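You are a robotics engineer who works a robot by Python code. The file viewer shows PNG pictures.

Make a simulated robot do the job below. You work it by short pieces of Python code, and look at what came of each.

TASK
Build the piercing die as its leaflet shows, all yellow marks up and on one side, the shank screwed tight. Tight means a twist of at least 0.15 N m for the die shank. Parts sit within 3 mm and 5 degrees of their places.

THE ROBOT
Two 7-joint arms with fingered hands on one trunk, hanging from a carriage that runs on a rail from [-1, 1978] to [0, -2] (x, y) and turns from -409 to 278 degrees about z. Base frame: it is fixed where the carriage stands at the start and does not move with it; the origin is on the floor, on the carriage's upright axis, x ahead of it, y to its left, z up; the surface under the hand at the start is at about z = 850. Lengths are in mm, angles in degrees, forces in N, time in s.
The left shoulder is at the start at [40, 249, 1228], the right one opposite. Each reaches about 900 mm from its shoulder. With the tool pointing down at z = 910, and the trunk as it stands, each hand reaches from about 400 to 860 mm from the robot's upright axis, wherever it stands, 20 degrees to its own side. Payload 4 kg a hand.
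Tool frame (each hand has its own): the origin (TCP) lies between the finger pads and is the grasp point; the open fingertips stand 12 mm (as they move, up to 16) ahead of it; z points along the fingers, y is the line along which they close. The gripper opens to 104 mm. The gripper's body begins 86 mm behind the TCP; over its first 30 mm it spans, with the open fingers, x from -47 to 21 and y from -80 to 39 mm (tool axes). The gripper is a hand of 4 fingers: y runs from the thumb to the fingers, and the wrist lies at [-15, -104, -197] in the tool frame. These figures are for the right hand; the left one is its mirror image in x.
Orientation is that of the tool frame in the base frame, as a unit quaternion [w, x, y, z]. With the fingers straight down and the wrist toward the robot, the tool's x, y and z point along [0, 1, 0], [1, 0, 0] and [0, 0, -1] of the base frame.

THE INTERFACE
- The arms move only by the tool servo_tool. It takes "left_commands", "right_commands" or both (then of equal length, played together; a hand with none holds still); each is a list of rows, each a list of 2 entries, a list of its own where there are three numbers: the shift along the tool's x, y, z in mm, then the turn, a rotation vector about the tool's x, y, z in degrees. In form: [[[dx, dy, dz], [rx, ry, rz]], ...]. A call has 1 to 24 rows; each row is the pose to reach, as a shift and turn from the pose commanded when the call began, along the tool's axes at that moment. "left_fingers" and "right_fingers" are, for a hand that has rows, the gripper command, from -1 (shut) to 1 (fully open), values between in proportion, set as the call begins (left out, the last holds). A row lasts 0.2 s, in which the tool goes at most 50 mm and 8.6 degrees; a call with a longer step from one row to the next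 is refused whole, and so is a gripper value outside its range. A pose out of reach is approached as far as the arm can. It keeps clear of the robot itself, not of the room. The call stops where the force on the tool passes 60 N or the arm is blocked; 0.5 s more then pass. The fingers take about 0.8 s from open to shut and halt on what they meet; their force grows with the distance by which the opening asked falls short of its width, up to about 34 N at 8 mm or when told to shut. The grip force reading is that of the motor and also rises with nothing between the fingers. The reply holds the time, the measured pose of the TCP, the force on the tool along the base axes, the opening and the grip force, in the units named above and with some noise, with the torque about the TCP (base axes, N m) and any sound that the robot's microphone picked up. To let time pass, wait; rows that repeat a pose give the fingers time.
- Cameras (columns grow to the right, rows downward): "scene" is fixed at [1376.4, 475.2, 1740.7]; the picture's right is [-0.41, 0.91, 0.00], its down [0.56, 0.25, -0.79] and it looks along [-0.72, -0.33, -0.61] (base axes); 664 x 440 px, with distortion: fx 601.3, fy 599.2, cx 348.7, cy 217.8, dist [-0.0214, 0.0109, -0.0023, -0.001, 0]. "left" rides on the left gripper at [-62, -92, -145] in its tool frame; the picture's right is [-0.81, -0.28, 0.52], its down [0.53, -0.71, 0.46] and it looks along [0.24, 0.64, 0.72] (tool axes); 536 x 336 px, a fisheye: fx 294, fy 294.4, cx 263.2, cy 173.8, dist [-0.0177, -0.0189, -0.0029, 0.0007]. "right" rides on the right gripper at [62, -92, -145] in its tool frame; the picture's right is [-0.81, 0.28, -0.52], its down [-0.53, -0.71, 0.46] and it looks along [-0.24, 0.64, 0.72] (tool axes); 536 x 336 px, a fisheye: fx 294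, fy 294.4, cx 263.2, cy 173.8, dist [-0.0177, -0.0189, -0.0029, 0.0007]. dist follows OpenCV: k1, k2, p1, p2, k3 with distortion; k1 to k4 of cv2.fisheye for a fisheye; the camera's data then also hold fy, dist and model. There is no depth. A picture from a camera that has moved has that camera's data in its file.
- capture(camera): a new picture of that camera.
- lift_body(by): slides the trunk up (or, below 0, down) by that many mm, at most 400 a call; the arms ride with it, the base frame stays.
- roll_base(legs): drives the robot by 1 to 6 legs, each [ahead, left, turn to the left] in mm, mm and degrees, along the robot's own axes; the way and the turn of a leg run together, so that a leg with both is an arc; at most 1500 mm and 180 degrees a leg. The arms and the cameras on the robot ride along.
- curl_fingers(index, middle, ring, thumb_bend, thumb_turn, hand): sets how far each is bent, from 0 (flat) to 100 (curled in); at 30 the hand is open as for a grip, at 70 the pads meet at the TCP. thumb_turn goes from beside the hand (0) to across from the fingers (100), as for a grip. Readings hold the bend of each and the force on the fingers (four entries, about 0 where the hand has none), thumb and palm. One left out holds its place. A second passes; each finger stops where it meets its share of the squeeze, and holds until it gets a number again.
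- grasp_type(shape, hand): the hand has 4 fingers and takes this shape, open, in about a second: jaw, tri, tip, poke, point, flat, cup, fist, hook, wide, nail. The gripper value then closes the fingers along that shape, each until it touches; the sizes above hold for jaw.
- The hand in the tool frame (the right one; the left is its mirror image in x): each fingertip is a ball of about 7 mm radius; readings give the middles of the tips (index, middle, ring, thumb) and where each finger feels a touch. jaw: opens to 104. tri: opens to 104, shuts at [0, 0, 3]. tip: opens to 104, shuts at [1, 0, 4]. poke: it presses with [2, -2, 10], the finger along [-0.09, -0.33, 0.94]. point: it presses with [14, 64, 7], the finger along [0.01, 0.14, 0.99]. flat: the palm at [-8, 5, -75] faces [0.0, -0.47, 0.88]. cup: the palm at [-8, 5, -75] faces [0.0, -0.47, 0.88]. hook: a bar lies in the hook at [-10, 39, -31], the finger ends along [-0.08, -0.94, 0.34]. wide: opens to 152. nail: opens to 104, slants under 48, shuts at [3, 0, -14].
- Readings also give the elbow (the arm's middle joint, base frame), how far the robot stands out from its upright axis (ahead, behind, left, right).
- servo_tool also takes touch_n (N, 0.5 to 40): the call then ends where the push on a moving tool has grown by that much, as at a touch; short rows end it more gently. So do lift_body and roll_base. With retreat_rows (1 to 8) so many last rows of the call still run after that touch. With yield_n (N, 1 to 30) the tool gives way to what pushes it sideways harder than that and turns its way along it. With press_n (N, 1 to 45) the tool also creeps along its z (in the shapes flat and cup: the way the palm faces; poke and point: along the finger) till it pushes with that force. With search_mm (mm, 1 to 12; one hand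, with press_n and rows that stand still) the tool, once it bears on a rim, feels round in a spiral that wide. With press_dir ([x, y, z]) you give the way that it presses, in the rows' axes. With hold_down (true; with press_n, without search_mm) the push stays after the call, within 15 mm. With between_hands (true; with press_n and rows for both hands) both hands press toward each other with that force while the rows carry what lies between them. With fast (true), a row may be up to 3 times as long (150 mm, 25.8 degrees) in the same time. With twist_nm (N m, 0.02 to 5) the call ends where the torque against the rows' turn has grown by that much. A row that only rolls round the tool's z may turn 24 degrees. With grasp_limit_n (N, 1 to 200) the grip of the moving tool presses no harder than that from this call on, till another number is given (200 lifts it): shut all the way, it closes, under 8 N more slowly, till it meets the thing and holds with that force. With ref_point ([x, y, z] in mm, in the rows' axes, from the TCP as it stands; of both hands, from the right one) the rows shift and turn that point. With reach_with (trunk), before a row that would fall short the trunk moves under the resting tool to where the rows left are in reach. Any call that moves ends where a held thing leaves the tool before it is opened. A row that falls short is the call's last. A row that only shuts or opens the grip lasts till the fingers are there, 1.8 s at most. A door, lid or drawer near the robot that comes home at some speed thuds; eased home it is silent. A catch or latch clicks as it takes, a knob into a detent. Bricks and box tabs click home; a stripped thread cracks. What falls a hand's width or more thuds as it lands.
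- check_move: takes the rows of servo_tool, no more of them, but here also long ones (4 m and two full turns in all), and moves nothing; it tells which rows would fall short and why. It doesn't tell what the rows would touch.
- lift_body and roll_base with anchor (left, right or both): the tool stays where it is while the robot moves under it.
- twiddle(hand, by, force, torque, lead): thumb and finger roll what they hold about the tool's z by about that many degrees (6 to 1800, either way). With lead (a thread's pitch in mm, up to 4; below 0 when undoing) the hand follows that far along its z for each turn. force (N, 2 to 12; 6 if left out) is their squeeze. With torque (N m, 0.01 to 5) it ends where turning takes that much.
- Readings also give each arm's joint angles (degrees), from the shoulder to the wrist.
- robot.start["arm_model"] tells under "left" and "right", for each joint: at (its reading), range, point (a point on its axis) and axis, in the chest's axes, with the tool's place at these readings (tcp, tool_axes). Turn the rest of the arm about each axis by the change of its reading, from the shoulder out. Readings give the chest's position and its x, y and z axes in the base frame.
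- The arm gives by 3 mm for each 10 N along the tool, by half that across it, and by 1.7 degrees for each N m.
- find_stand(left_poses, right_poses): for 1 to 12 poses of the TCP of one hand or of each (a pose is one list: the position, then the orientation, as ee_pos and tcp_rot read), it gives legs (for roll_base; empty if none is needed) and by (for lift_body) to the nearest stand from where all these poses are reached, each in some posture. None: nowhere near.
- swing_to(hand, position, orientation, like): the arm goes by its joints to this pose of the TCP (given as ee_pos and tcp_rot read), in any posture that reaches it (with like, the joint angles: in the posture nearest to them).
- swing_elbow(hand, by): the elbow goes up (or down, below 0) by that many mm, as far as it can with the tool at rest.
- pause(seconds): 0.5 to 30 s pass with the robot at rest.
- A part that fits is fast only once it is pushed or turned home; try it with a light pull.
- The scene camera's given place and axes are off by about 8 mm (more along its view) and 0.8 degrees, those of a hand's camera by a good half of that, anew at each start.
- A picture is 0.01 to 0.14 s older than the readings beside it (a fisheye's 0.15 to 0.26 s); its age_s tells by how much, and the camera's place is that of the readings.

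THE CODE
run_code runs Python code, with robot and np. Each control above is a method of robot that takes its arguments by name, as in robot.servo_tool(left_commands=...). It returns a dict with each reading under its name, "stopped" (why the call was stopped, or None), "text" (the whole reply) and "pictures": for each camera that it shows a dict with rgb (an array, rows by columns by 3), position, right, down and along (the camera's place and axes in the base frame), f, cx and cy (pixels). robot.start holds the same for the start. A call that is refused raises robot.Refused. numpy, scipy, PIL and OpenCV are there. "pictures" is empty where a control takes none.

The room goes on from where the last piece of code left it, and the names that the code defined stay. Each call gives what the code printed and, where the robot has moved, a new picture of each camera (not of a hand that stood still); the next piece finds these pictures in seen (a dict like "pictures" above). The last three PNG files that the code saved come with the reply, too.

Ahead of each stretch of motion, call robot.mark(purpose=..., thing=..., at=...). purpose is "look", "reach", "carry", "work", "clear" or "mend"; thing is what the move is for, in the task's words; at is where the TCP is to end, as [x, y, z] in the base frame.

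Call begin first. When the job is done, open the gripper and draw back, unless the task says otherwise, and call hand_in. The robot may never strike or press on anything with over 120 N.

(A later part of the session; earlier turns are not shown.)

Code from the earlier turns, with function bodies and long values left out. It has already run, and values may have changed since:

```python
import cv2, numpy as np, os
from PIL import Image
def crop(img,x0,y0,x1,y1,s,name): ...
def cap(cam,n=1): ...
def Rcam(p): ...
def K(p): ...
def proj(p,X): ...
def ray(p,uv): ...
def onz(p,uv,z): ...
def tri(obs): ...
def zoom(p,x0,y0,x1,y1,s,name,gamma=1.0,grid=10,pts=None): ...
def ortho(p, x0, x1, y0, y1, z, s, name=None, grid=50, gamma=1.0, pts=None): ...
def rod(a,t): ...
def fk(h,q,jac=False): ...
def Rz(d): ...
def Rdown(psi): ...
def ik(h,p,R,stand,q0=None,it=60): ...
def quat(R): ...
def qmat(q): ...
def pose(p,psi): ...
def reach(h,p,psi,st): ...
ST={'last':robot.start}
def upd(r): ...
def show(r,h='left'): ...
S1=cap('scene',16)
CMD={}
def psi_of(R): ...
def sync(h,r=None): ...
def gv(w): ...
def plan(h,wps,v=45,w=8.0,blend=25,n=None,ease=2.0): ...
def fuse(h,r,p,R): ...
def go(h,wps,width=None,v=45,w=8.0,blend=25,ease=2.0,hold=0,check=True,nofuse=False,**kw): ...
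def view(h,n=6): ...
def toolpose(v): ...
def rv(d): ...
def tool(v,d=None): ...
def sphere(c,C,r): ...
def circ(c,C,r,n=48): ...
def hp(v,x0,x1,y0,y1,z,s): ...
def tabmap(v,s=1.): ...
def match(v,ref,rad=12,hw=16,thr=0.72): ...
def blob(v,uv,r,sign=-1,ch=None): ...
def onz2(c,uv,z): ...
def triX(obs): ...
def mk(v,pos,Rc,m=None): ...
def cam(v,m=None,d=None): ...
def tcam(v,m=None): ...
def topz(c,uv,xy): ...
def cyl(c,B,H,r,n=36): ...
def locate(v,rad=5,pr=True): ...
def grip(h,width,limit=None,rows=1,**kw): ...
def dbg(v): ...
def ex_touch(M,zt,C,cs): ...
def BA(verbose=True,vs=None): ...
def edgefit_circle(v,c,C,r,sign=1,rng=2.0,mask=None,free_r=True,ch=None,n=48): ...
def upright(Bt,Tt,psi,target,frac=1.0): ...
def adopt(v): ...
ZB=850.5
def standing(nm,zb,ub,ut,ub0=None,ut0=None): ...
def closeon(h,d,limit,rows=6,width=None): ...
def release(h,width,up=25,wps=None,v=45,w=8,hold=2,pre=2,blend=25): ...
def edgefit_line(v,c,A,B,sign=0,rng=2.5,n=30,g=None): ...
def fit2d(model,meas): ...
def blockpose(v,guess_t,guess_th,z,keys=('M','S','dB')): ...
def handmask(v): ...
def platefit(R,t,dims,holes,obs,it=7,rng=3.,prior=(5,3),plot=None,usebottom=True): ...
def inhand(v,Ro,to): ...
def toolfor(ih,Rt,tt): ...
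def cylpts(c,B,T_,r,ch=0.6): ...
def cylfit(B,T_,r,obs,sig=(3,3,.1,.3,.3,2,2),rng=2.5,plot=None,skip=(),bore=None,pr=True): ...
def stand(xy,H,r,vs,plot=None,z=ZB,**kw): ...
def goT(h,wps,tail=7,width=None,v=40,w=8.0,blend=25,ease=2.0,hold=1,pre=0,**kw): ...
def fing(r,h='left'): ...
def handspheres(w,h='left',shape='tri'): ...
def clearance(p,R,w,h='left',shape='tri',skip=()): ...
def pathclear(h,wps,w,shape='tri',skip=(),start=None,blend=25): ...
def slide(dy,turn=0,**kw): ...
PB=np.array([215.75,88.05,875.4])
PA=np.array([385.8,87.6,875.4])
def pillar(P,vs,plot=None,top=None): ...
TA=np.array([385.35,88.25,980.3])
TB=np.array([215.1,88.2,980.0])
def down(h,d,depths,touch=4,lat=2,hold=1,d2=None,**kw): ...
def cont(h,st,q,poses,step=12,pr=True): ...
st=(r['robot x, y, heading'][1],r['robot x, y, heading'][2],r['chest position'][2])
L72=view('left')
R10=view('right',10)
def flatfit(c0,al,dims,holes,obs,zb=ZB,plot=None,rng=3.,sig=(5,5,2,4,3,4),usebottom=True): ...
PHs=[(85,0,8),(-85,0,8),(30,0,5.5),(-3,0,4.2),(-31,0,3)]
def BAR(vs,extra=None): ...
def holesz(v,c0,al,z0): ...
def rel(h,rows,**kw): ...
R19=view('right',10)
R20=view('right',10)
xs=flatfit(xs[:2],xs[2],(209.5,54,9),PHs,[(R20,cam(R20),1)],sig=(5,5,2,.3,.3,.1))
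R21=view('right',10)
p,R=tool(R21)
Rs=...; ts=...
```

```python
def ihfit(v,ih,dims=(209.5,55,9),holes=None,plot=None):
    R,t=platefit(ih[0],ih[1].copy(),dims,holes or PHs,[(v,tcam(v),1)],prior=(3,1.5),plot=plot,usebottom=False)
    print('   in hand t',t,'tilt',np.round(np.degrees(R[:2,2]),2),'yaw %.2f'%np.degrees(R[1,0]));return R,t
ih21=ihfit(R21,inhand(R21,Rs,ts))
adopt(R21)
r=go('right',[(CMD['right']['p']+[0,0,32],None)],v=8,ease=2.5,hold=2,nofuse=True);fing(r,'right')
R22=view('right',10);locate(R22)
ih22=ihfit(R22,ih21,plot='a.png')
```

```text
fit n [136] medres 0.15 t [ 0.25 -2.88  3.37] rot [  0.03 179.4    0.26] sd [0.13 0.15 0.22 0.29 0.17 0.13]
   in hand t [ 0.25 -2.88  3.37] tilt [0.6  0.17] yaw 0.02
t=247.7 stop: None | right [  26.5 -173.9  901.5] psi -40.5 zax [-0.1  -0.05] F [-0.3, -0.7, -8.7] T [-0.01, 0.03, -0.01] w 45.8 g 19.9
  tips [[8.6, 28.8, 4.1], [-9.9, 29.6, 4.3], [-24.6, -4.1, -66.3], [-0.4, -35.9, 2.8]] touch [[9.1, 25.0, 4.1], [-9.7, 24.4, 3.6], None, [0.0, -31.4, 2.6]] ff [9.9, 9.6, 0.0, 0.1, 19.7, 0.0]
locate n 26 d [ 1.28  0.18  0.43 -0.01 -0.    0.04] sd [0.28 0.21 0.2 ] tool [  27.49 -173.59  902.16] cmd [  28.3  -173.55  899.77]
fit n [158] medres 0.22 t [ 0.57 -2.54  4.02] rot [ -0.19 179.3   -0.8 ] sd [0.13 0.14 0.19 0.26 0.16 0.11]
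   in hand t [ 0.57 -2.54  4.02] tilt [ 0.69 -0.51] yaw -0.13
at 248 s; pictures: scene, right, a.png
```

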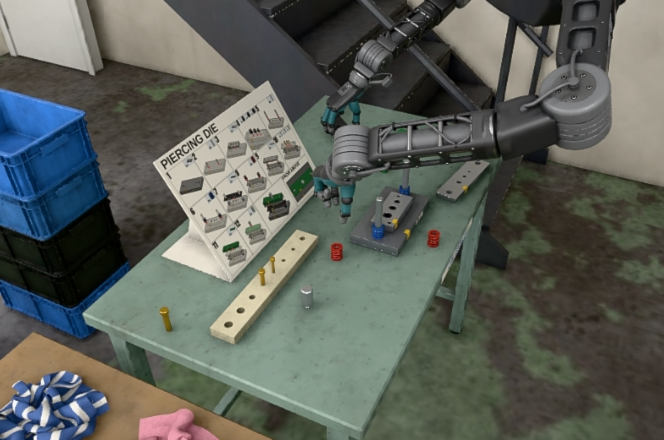

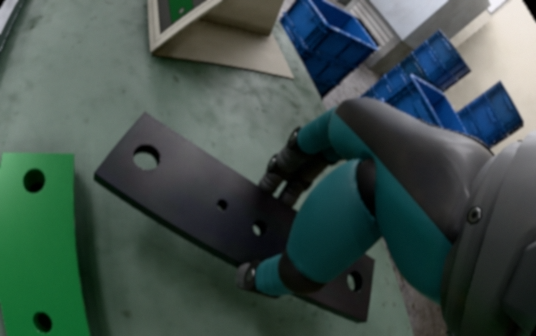

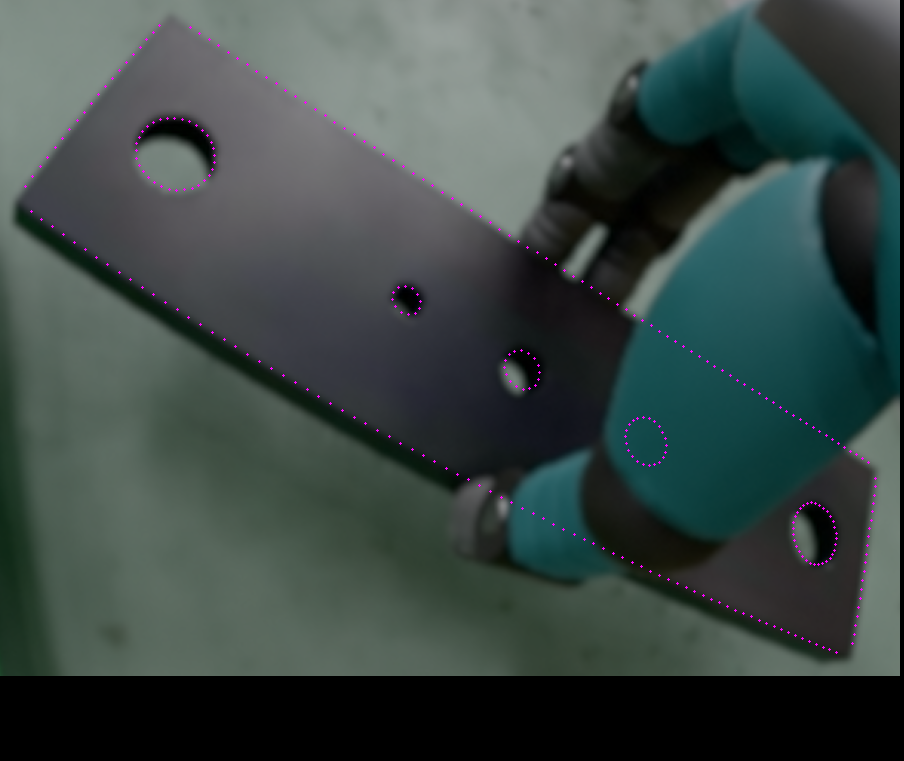

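```python
a=zoom(R21,85,100,385,335,4,None,gamma=.5,grid=0).astype(np.float32).mean(2);b=zoom(R22,85,100,385,335,4,None,gamma=.5,grid=0).astype(np.float32).mean(2)
Image.fromarray(np.clip(np.dstack([a,b,b])*1.3,0,255).astype(np.uint8)).save('a.png')
for nm,P,Tp in (('A',PA,TA),('B',PB,TB)):
    print(nm,P,Tp);pillar(P,[L72],top=np.array(Tp,float))
wps=[((60,-140,960),-25),((200,-20,1015),45),((300,88,1008),90)]
rows,_,_=plan('right',wps,v=24,w=6.2,blend=60,ease=3);print(len(rows))
print(robot.check_move(right_commands=rows[:24])['text'])
```

```text
A [385.8  87.6 875.4] [385.35  88.25 980.3 ]
cyl n [31] B [385.81  87.6  875.4 ] T [385.35  87.93 980.34] r 7.93 len 104.94 sd [0.29 0.25 0.05 0.81 0.47 0.9  0.08]
B [215.75  88.05 875.4 ] [215.1  88.2 980. ]
cyl n [34] B [215.73  88.   875.4 ] T [212.56  87.23 981.41] r 7.95 len 106.06 sd [0.3  0.24 0.05 2.84 0.74 1.43 0.09]
25
every row is in reach
right fingertips at the last pose, as now bent (base frame): [[289.0, 112.0, 1007.0], [307.0, 112.0, 1007.0], [322.0, 78.0, 1077.0], [297.0, 46.0, 1008.0]]
at 248 s; pictures: scene, a.png
```

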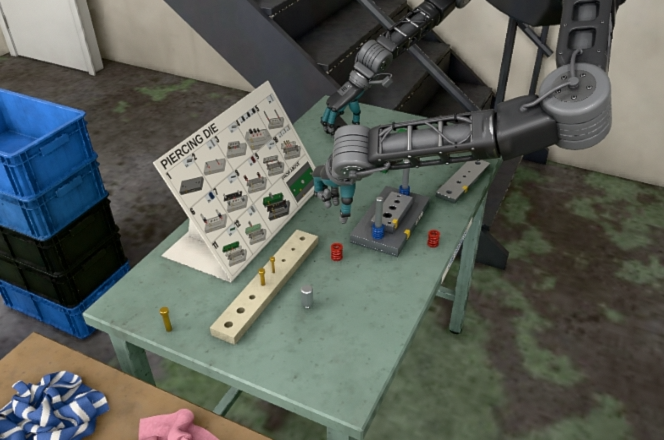

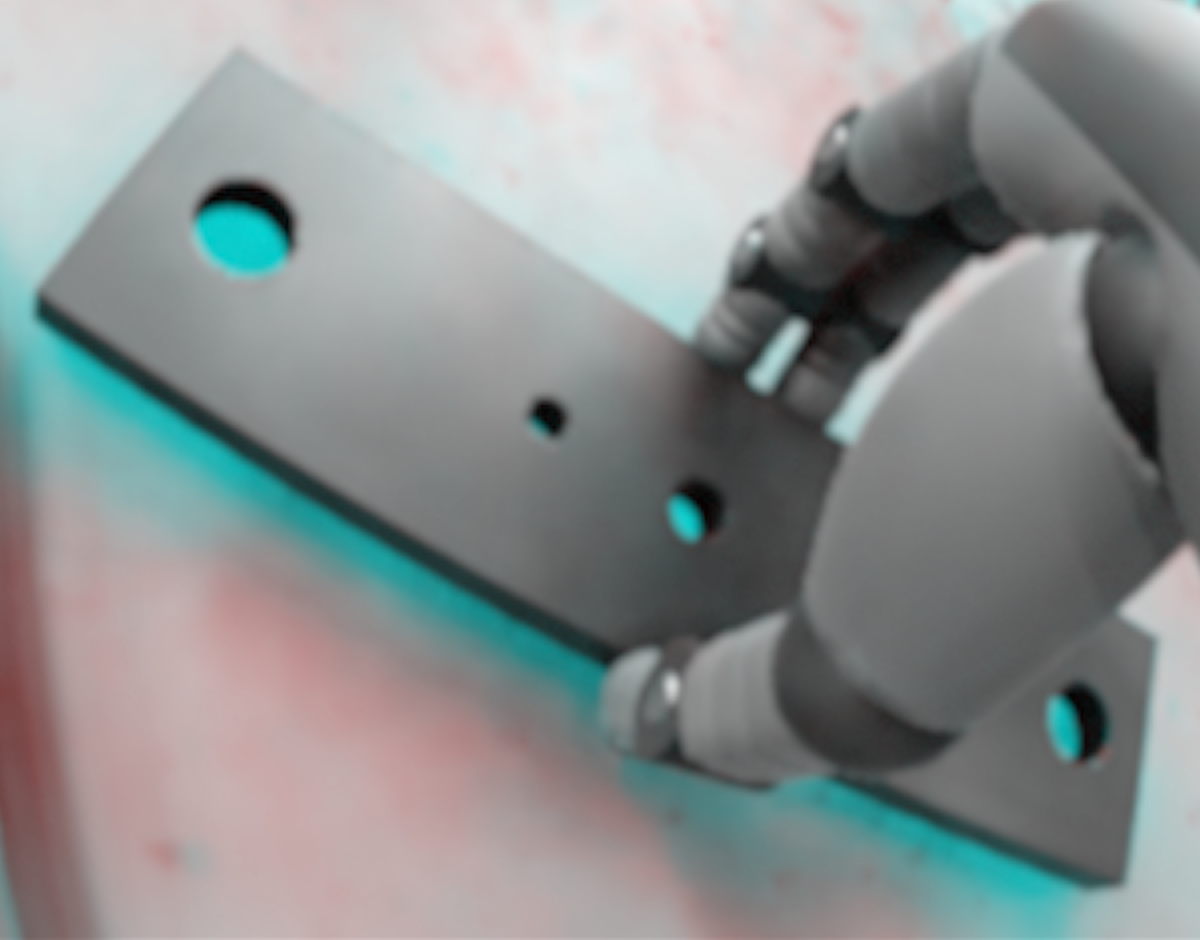

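```python
adopt(R22)
ihS=(rv(np.array([0,179.35,0.])),np.array([0.35,-2.8,3.4]))
pt,Rt=toolfor(ihS,Rz(0.0),(300.2,88.1,997));print(pt,Rt)
wps=[((62,-138,962),-25),((200,-20,1013),45),(pt+[0,0,12],Rt),(pt,Rt)]
rows,_,_=plan('right',wps,v=30,w=7.2,blend=50,ease=3);print(len(rows))
r=go('right',wps,v=30,w=7.2,blend=50,ease=3,hold=24-len(rows),nofuse=True);fing(r,'right')
R23=view('right',10);locate(R23)
L73=view('left',10);locate(L73)
```

```text
[ 300.59   90.9  1000.4 ] [[-1.    0.   -0.01]
 [ 0.    1.    0.  ]
 [ 0.01  0.   -1.  ]]
22
t=251.6 stop: stopped in row 18 (right hand): the held thing left the tool; the commanded pose is now the measured one | right [ 234.5   14.8 1016. ] psi 59.9 zax [-0.19  0.17] F [0.7, 1.3, 0.3] T [0.01, 0.02, 0.02] w 12.5 g 0.1
  tips [[9.3, 14.0, 4.6], [-8.9, 13.5, 3.4], [-25.2, -6.9, -55.9], [-0.1, -13.8, 2.9]] touch None ff [0.0, 0.0, 0.1, 0.0, 0.0, 0.0]
locate n 11 d [ 0.34  0.57  0.09  0.01 -0.01  0.01] sd [0.32 0.43 0.72] tool [ 234.47   15.3  1015.6 ] cmd [ 234.5   14.8 1016. ]
locate n 126 d [ 3.3  -0.05  0.96  0.05 -0.11  0.03] sd [0.11 0.14 0.19] tool [ 521.43   50.64 1029.43] cmd [ 520.   50. 1030.]
at 252 s; pictures: scene, right
```

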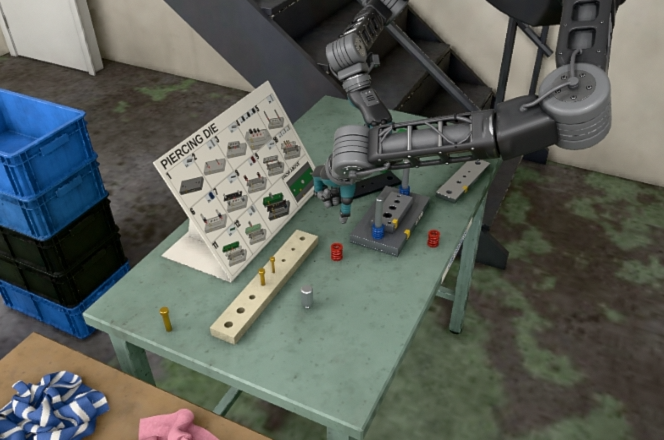

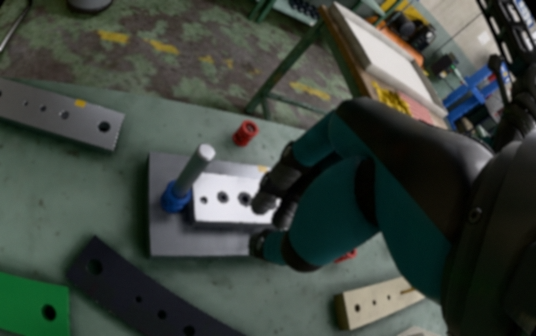

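```python
print(r['text'][-500:])
S2=cap('scene',8)
zoom(L73,260,0,536,230,4.5,'a.png',gamma=.7)
zoom(R23,0,130,330,336,4,'b.png',gamma=.55)
zoom(S2,300,140,460,270,7,'c.png',gamma=.7);
```

```text
5, 102.0, 68.4, -69.1, -53.9]
right_elbow: [-155.5, -129.9, 1221.6]
right joints allow a turn about the tool's z of: [150.0, -160.0]
trunk travel left (down, up): [-596.0, 167.0]
robot x, y, heading: [-1.0, 262.0, -51.0]
stands out: [543.0, 94.0, 583.0, 445.0]
chest position: [-0.5, 263.2, 1475.7]
chest axes: [[0.635, -0.7725, 0.0], [0.7725, 0.635, -0.0002], [0.0002, 0.0002, 1.0]]
heard: thud
stopped in row 18 (right hand): the held thing left the tool; the commanded pose is now the measured one
at 252 s; pictures: a.png, b.png, c.png
```

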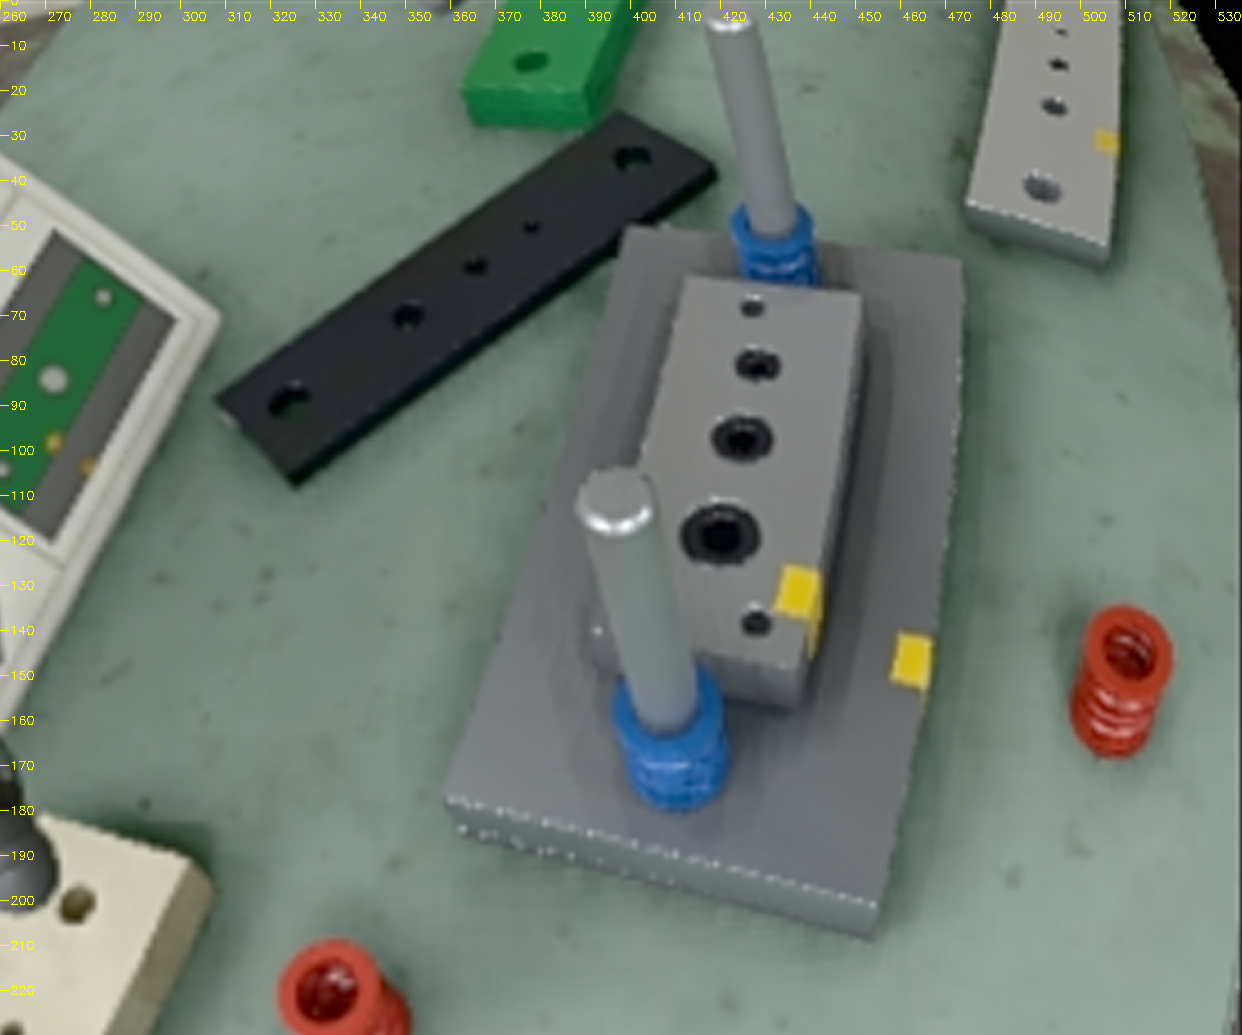

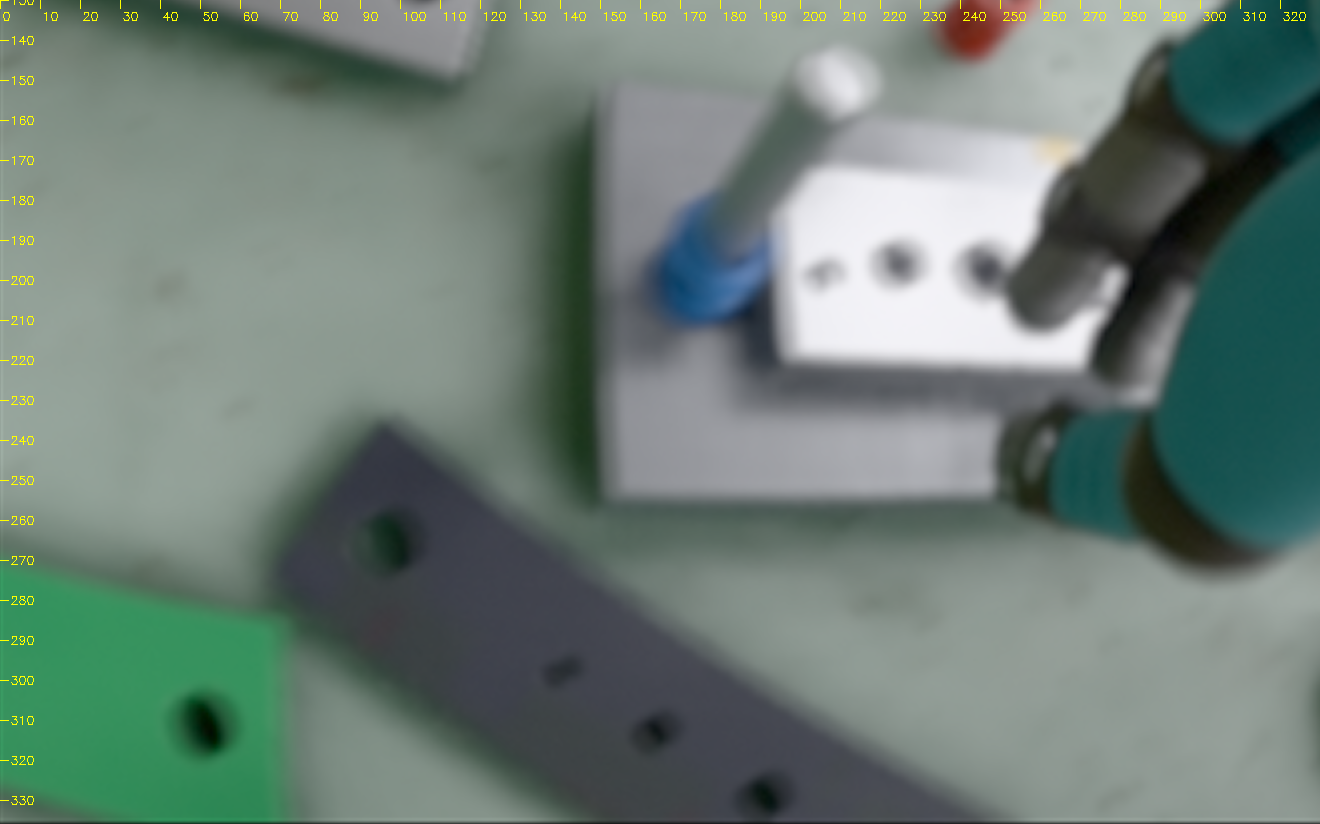

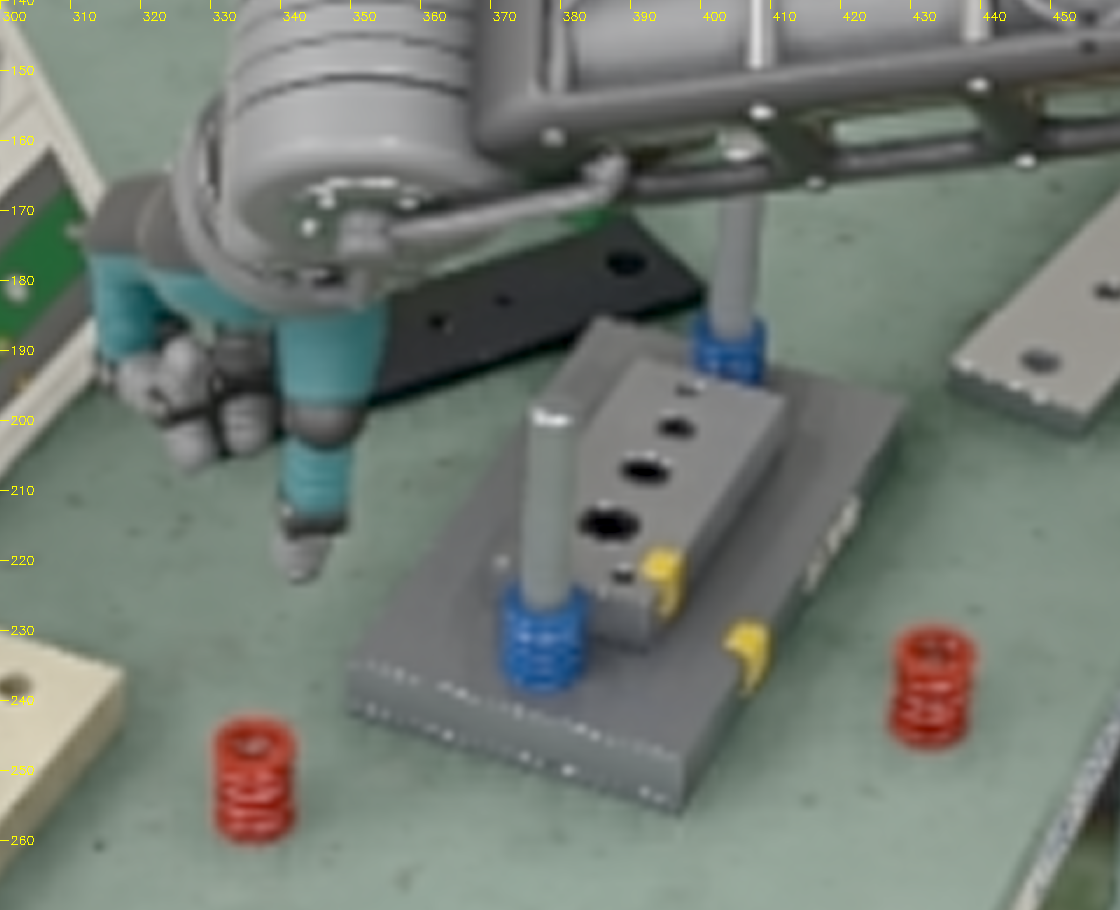

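```python
L74=view('left',10);locate(L74);R24=view('right',10);locate(R24)
S2=cap('scene',8)
c=cam(L74)
hp=np.array([onz(c,uv,860.5) for uv in ((324,89),(350.5,70),(365.5,59),(378,50.5),(400,35))]);print(hp)
c0=(hp[0]+hp[-1])[:2]/2;al=np.degrees(np.arctan2(*(hp[0]-hp[-1])[1::-1]))
PHs=[(85,0,8.4),(-85,0,8.4),(30,0,6.4),(-3,0,4.9),(-31,0,3.5)]
xs=flatfit(c0,al,(210,56,10),PHs,[(L74,c,1),(R24,cam(R24),1)],plot='a.png',sig=(5,5,2,.5,.5,.5))
PHg=[(85,0,8.4),(-85,0,8.4),(0,0,6)]
xg0=flatfit((-2.2,-26.9),176,(210,56,22),PHg,[(L72,cam(L72),1),(R10,cam(R10),1),(S1,cam(S1),1)],sig=(5,5,2,.5,.5,2))
xg=flatfit((-2.2,-26.9),176,(210,56,22),PHg,[(L74,c,1),(R24,cam(R24),1)],plot='b.png',sig=(5,5,2,.5,.5,.5))
xp=flatfit((52,196),-10,(210,56,14),PHs,[(L74,c,1),(R24,cam(R24),1),(S1,cam(S1),1)],plot='c.png',sig=(5,5,2,.5,.5,3))
print(np.abs(S2['rgbf'][280:420,100:420]-S1['rgbf'][280:420,100:420]).mean())
print(cv2.phaseCorrelate(S1['rgbf'][280:420,100:420].mean(2).astype(np.float64),S2['rgbf'][280:420,100:420].mean(2).astype(np.float64)))
```

```text
locate n 125 d [ 3.25 -0.03  1.02  0.04 -0.12  0.03] sd [0.11 0.14 0.19] tool [ 521.39   50.66 1029.49] cmd [ 520.   50. 1030.]
locate n 30 d [ 2.89  1.24  1.92 -0.03 -0.07  0.02] sd [0.27 0.24 0.24] tool [ 237.02   15.97 1017.43] cmd [ 234.5   14.8 1016. ]
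[[269.88 -83.93 860.5 ]
 [225.8  -51.35 860.5 ]
 [198.73 -32.38 860.5 ]
 [176.65 -15.53 860.5 ]
 [133.08  15.63 860.5 ]]
flat n [293, 149] c [201.32 -33.58] al -35.87 dims [209.67  55.8    9.71] sd [0.1  0.08 0.05 0.23 0.18 0.12]
flat n [101, 115, 214] c [ -2.71 -26.82] al 175.84 dims [209.4   55.97  21.28] sd [0.08 0.07 0.07 0.27 0.13 0.11]
flat n [99, 58] c [ -2.78 -27.  ] al 175.69 dims [209.57  56.45  21.35] sd [0.21 0.26 0.22 0.47 0.21 0.21]
flat n [193, 222, 219] c [ 48.88 194.88] al -9.87 dims [210.33  55.57  14.15] sd [0.13 0.06 0.05 0.33 0.1  0.08]
3.568449
((-0.1247955108549661, 0.03022793775204491), 0.8327971802980084)
at 252 s; pictures: a.png, b.png, c.png
```

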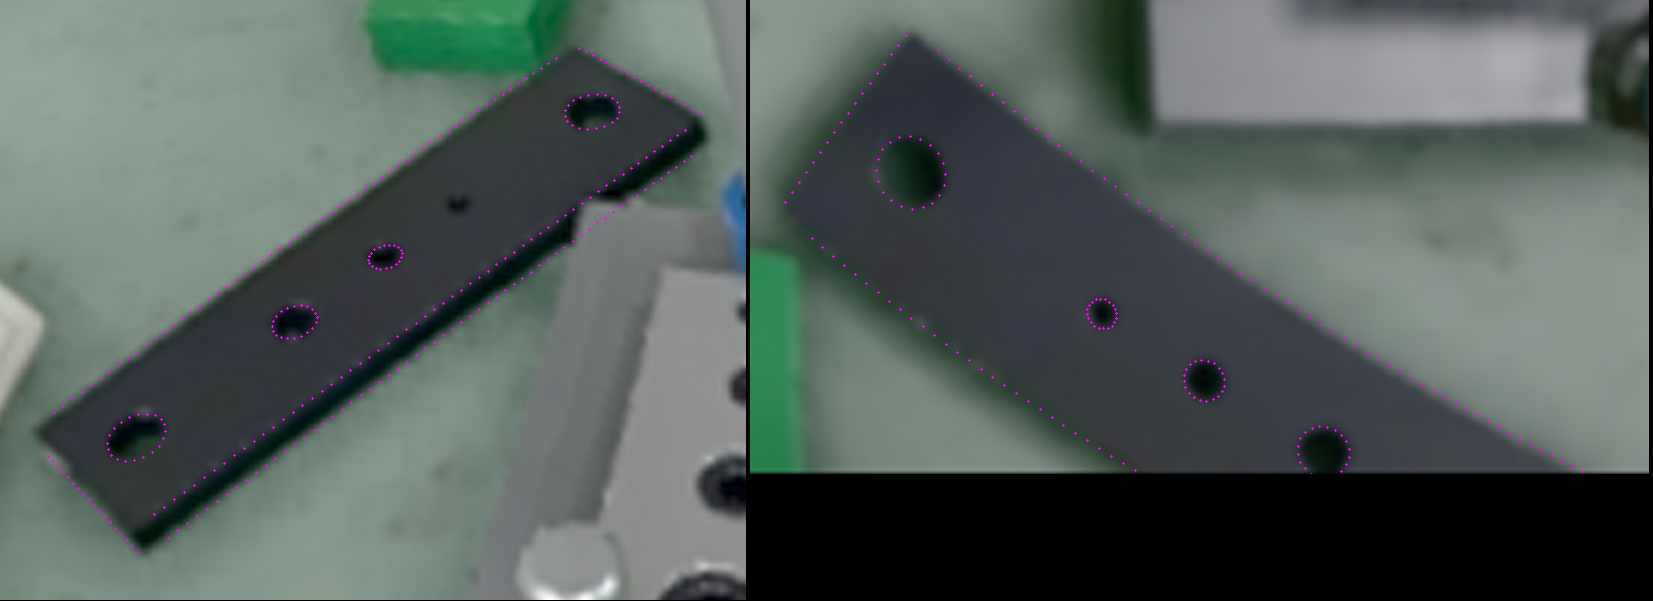

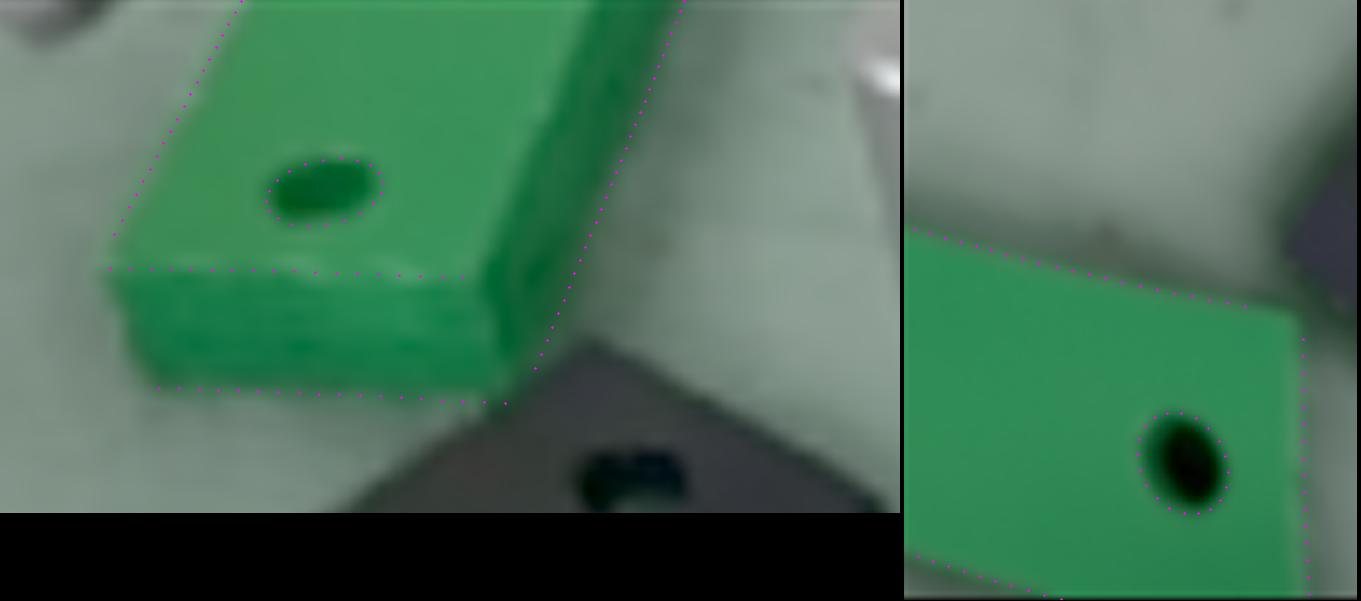

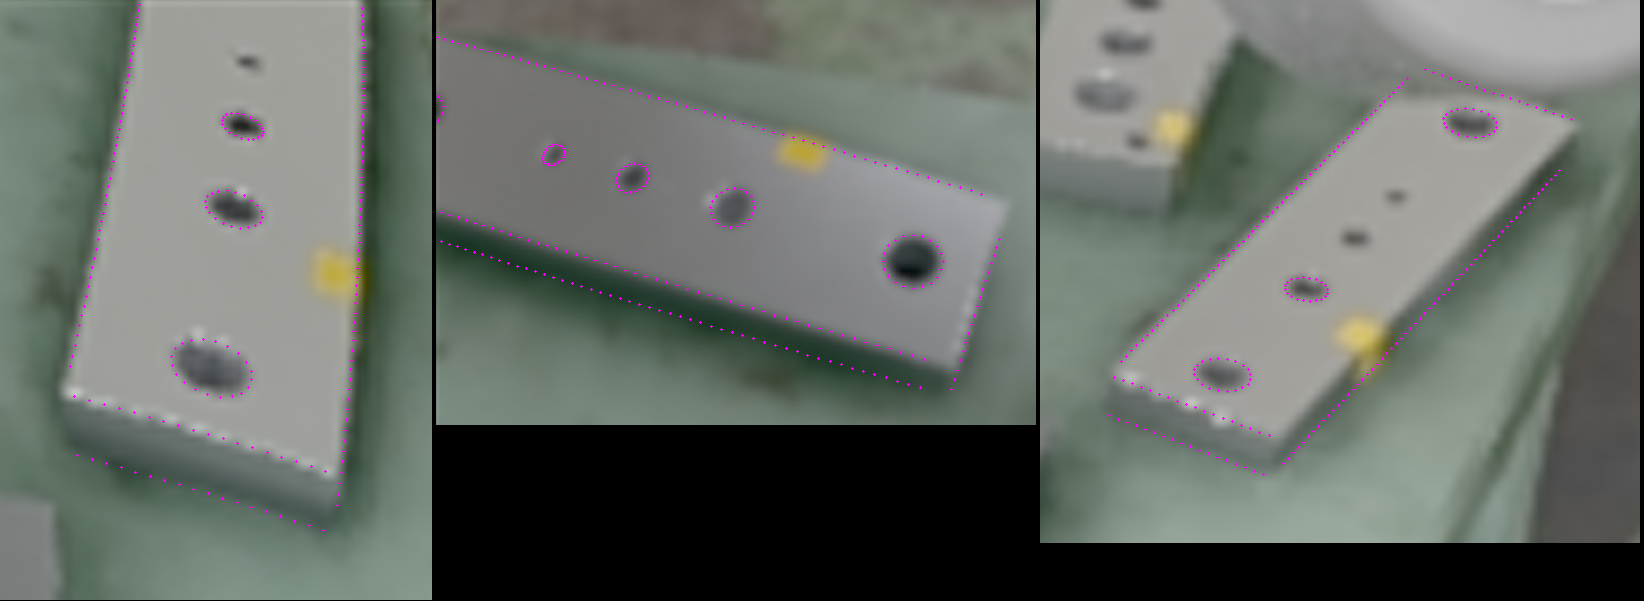

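```python
r=ST['last'];ql=np.array(r['left_joint angles']);qr=np.array(r['right_joint angles'])
def seq(p0,ps0,o):
    return [(p0,ps0),((201,-34,900),-125.9+o),((201,-34,862),-125.9+o),((30,-29,888),-184+o),((24,-109,878),-184+o),((30,-50,990),-184+o),((34,25,1036),-187+o),((56,150,985),-190+o),((66,207,872),-190+o),((52,128,866),-190+o),((52,128,1000),-190+o),((300,88,1010),-270+o),((300,88,915),-270+o)]
print('left');print(cont('left',st,ql,seq((520,50,1030),-130,0)))
print('right');print(cont('right',(262,-51,1590),qr,seq((234,15,1130),60,180)))
print('right');print(cont('right',st,qr,seq((234,15,1016),60,180)))
```

```text
left
    [ 520.   50. 1030.] -130 q [ 37.  57. -57.  89.  98. -56. -67.] err 0 m 55 elbow [ 502.  445. 1326.]
    [201. -34. 900.] -125.9 q [ 22.  25. -68.  92.  43. -43. -21.] err 0 m 48 elbow [ 384.  362. 1196.]
    [201. -34. 862.] -125.9 q [ 21.  23. -69.  84.  45. -38. -26.] err 0 m 46 elbow [ 370.  356. 1189.]
    [ 30. -29. 888.] -184 q [ 30.   0. -82.  69.  68. -61. -75.] err 0 m 23 elbow [ 301.  238. 1198.]
    [  24. -109.  878.] -184 q [ 36. -18. -78.  37.  76. -61. -90.] err 0 m 5 elbow [ 230.  164. 1238.]
    [ 30. -50. 990.] -184 q [ 39.   2. -82.  83.  71. -68. -63.] err 0 m 25 elbow [ 336.  214. 1226.]
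    [  34.   25. 1036.] -187 q [ 40.  13. -85. 104.  70. -71. -53.] err 0 m 36 elbow [ 383.  250. 1230.]
    [ 56. 150. 985.] -190 q [ 29.  29. -89. 118.  60. -66. -57.] err 0 m 26 elbow [ 413.  356. 1216.]
    [ 66. 207. 872.] -190 q [ 15.  33. -86. 105.  54. -57. -73.] err 0 m 39 elbow [ 383.  422. 1196.]
    [ 52. 128. 866.] -190 q [ 17.  21. -82.  93.  58. -62. -76.] err 0 m 44 elbow [ 347.  366. 1177.]
    [  52.  128. 1000.] -190 q [ 24.  26. -81. 116.  59. -74. -59.] err 0 m 28 elbow [ 388.  358. 1199.]
    [ 300.   88. 1010.] -270 q [  69.   25. -109.   98.   90.  -95. -141.] err 0 m 20 elbow [ 481.  235. 1358.]
    [300.  88. 915.] -270 q [  59.   19. -110.   83.   82.  -90. -148.] err 0 m 24 elbow [ 447.  232. 1304.]
4.632002966941442
right
    [ 234.   15. 1130.] 60 q [ 34.  28. -68. 102.  70. -66. -53.] err 0 m 42 elbow [-152. -143. 1348.]
    [201. -34. 900.] 54.099999999999994 q [ 24.  16. -65.  58.  78. -48. -89.] err 0 m 39 elbow [-130.  -74. 1303.]
    [201. -34. 862.] 54.099999999999994 q [  24.    9.  -62.   43.   82.  -47. -100.] err 0 m 32 elbow [ -96.  -52. 1298.]
    [ 30. -29. 888.] -4 q [-19.  33. -38.  89.  31. -18. -22.] err 0 m 47 elbow [-335.   28. 1314.]
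    [  24. -109.  878.] -4 q [ -2.  42. -53.  81.  51. -12. -26.] err 0 m 63 elbow [-317.  -55. 1331.]
    [ 30. -50. 990.] -4 q [-22.  45. -35. 111.  24. -29.  -6.] err 0 m 33 elbow [-380.   -9. 1358.]
    [  34.   25. 1036.] -7 q [-32.  43. -36. 124.   2. -36.  11.] err 0 m 20 elbow [-399.   29. 1365.]
    [ 56. 150. 985.] -10 q [-31.  31. -54. 112. -30. -37.  34.] err 0 m 32 elbow [-363.   87. 1330.]
    [ 66. 207. 872.] -10 q [-23.  18. -61.  81. -53. -28.  60.] err 0 m 41 elbow [-295.  112. 1292.]
    [ 52. 128. 866.] -10 q [-16.  27. -64.  85. -43. -26.  60.] err 0 m 50 elbow [-306.   50. 1296.]
    [  52.  128. 1000.] -10 q [-13.  41. -71. 116. -30. -45.  51.] err 0 m 28 elbow [-349.   -6. 1332.]
    [ 300.   88. 1010.] -90 q [  4. -17. -60.  65. -42. -90. 104.] err 0 m 6 elbow [ -51.  125. 1290.]
    [300.  88. 915.] -90 q [ 15. -23. -69.  31. -31. -75. 122.] err 28 m 0 elbow [   4.  106. 1315.]
-27.761627091032498
right
    [ 234.   15. 1016.] 60 q [ 34.  28. -68. 102.  71. -66. -53.] err 0 m 42 elbow [-152. -144. 1234.]
    [201. -34. 900.] 54.099999999999994 q [ 27.  29. -67.  86.  73. -55. -68.] err 0 m 52 elbow [-180. -123. 1216.]
    [201. -34. 862.] 54.099999999999994 q [ 25.  26. -67.  79.  74. -53. -74.] err 0 m 49 elbow [-169. -108. 1206.]
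    [ 30. -29. 888.] -4 q [-21.  49. -41. 115.  15. -29.   7.] err 0 m 29 elbow [-385.  -25. 1254.]
    [  24. -109.  878.] -4 q [ -6.  57. -49. 107.  30. -22.   3.] err 0 m 37 elbow [-369.  -86. 1276.]
    [ 30. -50. 990.] -4 q [-14.  65. -44. 132.  17. -37.  21.] err 0 m 12 elbow [-400.  -94. 1321.]
    [  34.   25. 1036.] -7 q [-17.  63. -50. 144.  -1. -50.  33.] err 5 m 0 elbow [-402.  -76. 1307.]
    [ 56. 150. 985.] -10 q [-19.  43. -70. 133. -28. -58.  42.] err 0 m 11 elbow [-367.    6. 1227.]
    [ 66. 207. 872.] -10 q [-17.  31. -76. 108. -40. -49.  54.] err 0 m 36 elbow [-326.   45. 1192.]
    [ 52. 128. 866.] -10 q [-11.  40. -73. 112. -31. -43.  54.] err 0 m 32 elbow [-340.  -10. 1212.]
    [  52.  128. 1000.] -10 q [-11.  48. -74. 137. -25. -60.  46.] err 0 m 7 elbow [-362.  -35. 1238.]
    [ 300.   88. 1010.] -90 q [  -3.  -19.  -57.   85.  -51. -100.   88.] err 0 m 4 elbow [ -65.  157. 1178.]
    [300.  88. 915.] -90 q [  3. -17. -60.  69. -42. -93. 102.] err 0 m 6 elbow [ -56.  124. 1174.]
-5.052793820401774
at 252 s; pictures: none, as the robot has not moved
```

```python
adopt(R24)
robot.mark(purpose='mend',thing='stripper plate',at=[201,-34,862])
Rg=Rdown(xs[2]+90)@rv(np.array([-0.15,0,0]))
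pc=np.array([xs[0],xs[1],0])+Rg@[0,0.8,0]
wps=[((pc[0]+2,pc[1]+3,985),Rg),((pc[0],pc[1],868),Rg)]
print(pathclear('right',wps,63))
r=goT('right',wps,width=63,v=35,hold=2,tail=8,grasp_limit_n=200);fing(r,'right')
R25=view('right',10);locate(R25)
xs=flatfit(xs[:2],xs[2],(210,55.5,9.7),PHs,[(R25,cam(R25),1)],sig=(5,5,2,.3,.3,.1),plot='a.png')
print(inhand(R25,Rz(xs[2]),np.r_[xs[:2],ZB+xs[5]]))
```

```text
{'pilB': 43}
t=254.5 stop: None | right [199.9 -36.  865.2] psi 54.3 zax [0.14 0.44] F [-0.2, 0.0, 0.9] T [-0.02, 0.03, 0.01] w 63.5 g 0.0
  tips [[8.7, 39.4, 4.2], [-8.4, 38.6, 4.0], [-24.6, -6.9, -55.6], [-0.4, -40.9, 2.8]] touch None ff [0.0, 0.0, 0.1, 0.1, 0.0, 0.0]
locate n 15 d [ 0.46  1.46  1.86 -0.    0.    0.  ] sd [0.21 0.32 0.27] tool [199.66 -33.74 866.47] cmd [201.78 -32.94 868.  ]
flat n [191] c [201.58 -33.25] al -36.18 dims [209.55  55.32   9.59] sd [0.14 0.09 0.04 0.31 0.12 0.2 ]
(array([[-1.  , -0.01,  0.  ],
       [-0.01,  1.  ,  0.01],
       [-0.  ,  0.01, -1.  ]]), array([-1.28,  1.47,  6.39]))
at 255 s; pictures: scene, right, a.png
```

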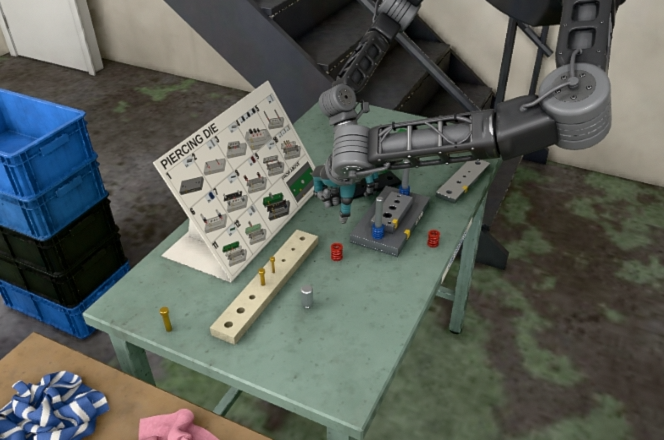

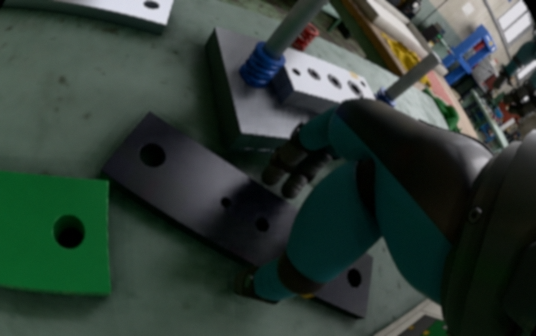

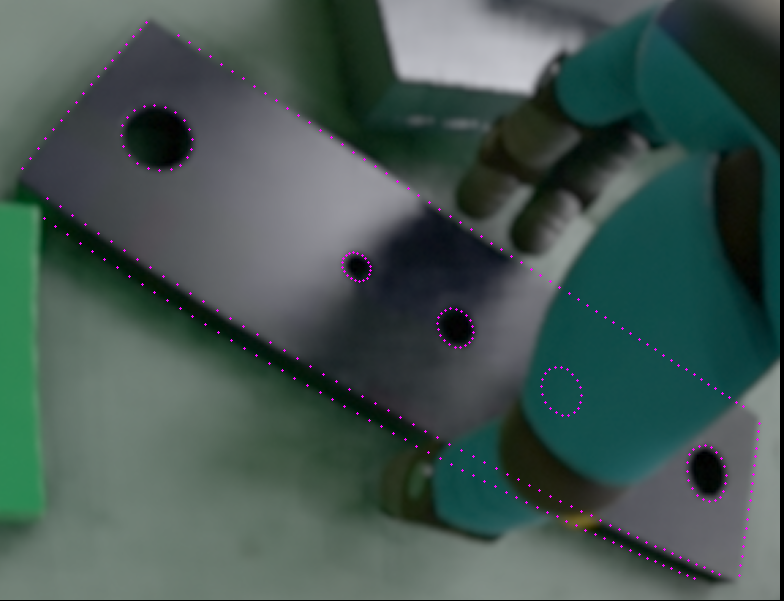

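```python
adopt(R25)
r=rel('right',[((-1.3,2.2,0.8),(0.25,0,0)),((-1.3,2.2,2.5),(0.25,0,0)),((-1.3,2.2,3.8),(0.25,0,0)),((-1.3,2.2,4.8),(0.25,0,0)),((-1.3,2.2,5.5),(0.25,0,0))])
if not r['stopped']:
    r=rel('right',[((0,0,z),(0,0,0)) for z in (1.,2,3,3.5,3.5)],right_fingers=-1.,grasp_limit_n=12)
if not r['stopped']:
    r=rel('right',[((0,0,0.6),(0,0,0))]*3,right_fingers=-1.,grasp_limit_n=20)
R26=view('right',10);locate(R26)
xs=flatfit(xs[:2],xs[2],(210,55.5,9.7),PHs,[(R26,cam(R26),1)],sig=(5,5,2,.3,.3,.1))
print(inhand(R26,Rz(xs[2]),np.r_[xs[:2],ZB+xs[5]]))
```

```text
t=255.7 stop: None | right [201.6 -33.5 862. ] psi 54.3 zax [ 0.11 -0.04] F [0.2, -0.1, 2.9] T [0.07, -0.07, 0.04] w 63.5 g 0.0
  tips [[8.7, 39.4, 4.2], [-8.4, 38.6, 4.0], [-24.6, -6.9, -55.6], [-0.4, -40.9, 2.8]] touch [None, [-10.9, 38.2, 12.4], None, None] ff [0.1, 2.3, 0.0, 0.0, 0.1, 0.0]
t=257.2 stop: None | right [204.8 -31.1 862.5] psi 54.1 zax [0.36 0.37] F [1.0, 1.1, 8.6] T [0.22, -0.02, -0.06] w 54.6 g 0.0
  tips [[8.8, 32.0, 4.1], [-9.2, 32.9, 3.6], [-24.6, -6.9, -55.6], [0.1, -37.7, 2.4]] touch [[12.5, 33.8, 12.2], None, None, [3.7, -38.1, 7.6]] ff [6.7, 0.0, 0.0, 0.1, 2.6, 0.0]
t=258.3 stop: None | right [204.3 -31.6 862.2] psi 54.3 zax [0.04 0.11] F [-0.5, 1.5, 11.2] T [0.02, 0.1, 0.02] w 48.5 g 20.0
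  tips [[8.8, 29.9, 3.8], [-9.3, 30.2, 3.9], [-25.1, -6.5, -60.3], [-0.8, -35.8, 1.9]] touch [[10.0, 27.6, 7.1], [-9.6, 25.4, 3.6], None, [0.8, -32.6, 5.2]] ff [14.3, 9.0, 0.1, 0.0, 22.7, 0.1]
locate n 16 d [-0.02 -0.08  0.1  -0.05  0.01 -0.  ] sd [0.2  0.28 0.23] tool [204.02 -31.53 862.38] cmd [202.02 -32.66 856.89]
flat n [182] c [201.68 -32.88] al -36.13 dims [209.79  55.32   9.34] sd [0.11 0.07 0.04 0.25 0.13 0.17]
(array([[-1.  , -0.01, -0.  ],
       [-0.01,  1.  ,  0.  ],
       [ 0.  ,  0.  , -1.  ]]), array([ 1.11, -2.47,  2.53]))
at 258 s; pictures: scene, right
```

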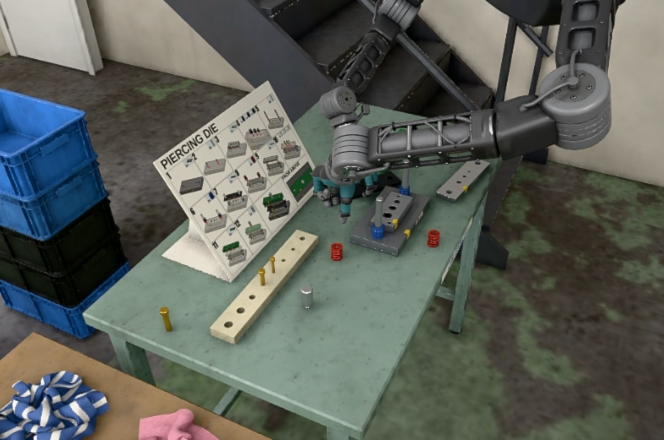

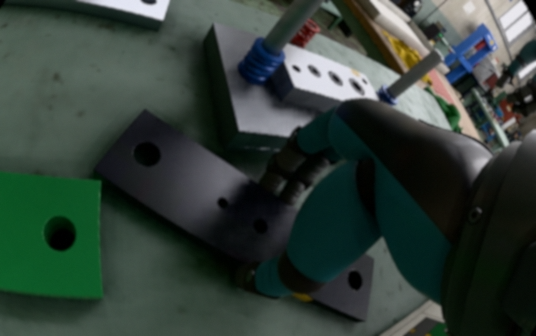

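```python
r=rel('right',[((0,0,-z),(0,0,0)) for z in (2,4,5.7,7.3,9,11,14,18,23,28,32,34.5,35.5,35.5,35.5)])
R27=view('right',10);locate(R27)
ih27=ihfit(R27,(np.diag([-1.,1,-1]),np.array([1,-2.5,3.3])),plot='a.png')
p,R=tool(R27);print(p+R@ih27[1],np.degrees((R@ih27[0])[:2,2]))
```

```text
t=261.4 stop: None | right [201.1 -32.2 892.5] psi 54.1 zax [-0.07 -0.22] F [0.4, -0.4, -8.5] T [0.04, -0.02, 0.0] w 46.0 g 19.8
  tips [[8.9, 28.5, 4.1], [-9.3, 30.2, 3.9], [-25.1, -5.0, -64.9], [-0.8, -35.8, 1.9]] touch [[8.8, 25.3, 4.1], [-9.5, 24.2, 3.0], None, [0.1, -30.7, 3.4]] ff [10.5, 8.6, 0.0, 0.0, 19.0, 0.0]
locate n 15 d [ 1.16  0.92  1.3  -0.04 -0.03  0.04] sd [0.21 0.28 0.23] tool [202.16 -31.34 892.59] cmd [202.03 -32.81 892.39]
fit n [160] medres 0.20 t [ 0.84 -3.1   3.46] rot [  0.33 178.7   -0.3 ] sd [0.11 0.15 0.16 0.32 0.14 0.12]
   in hand t [ 0.84 -3.1   3.46] tilt [ 1.3  -0.19] yaw 0.21
[199.67 -33.38 889.14] [-1.19  0.8 ]
at 261 s; pictures: scene, right, a.png
```

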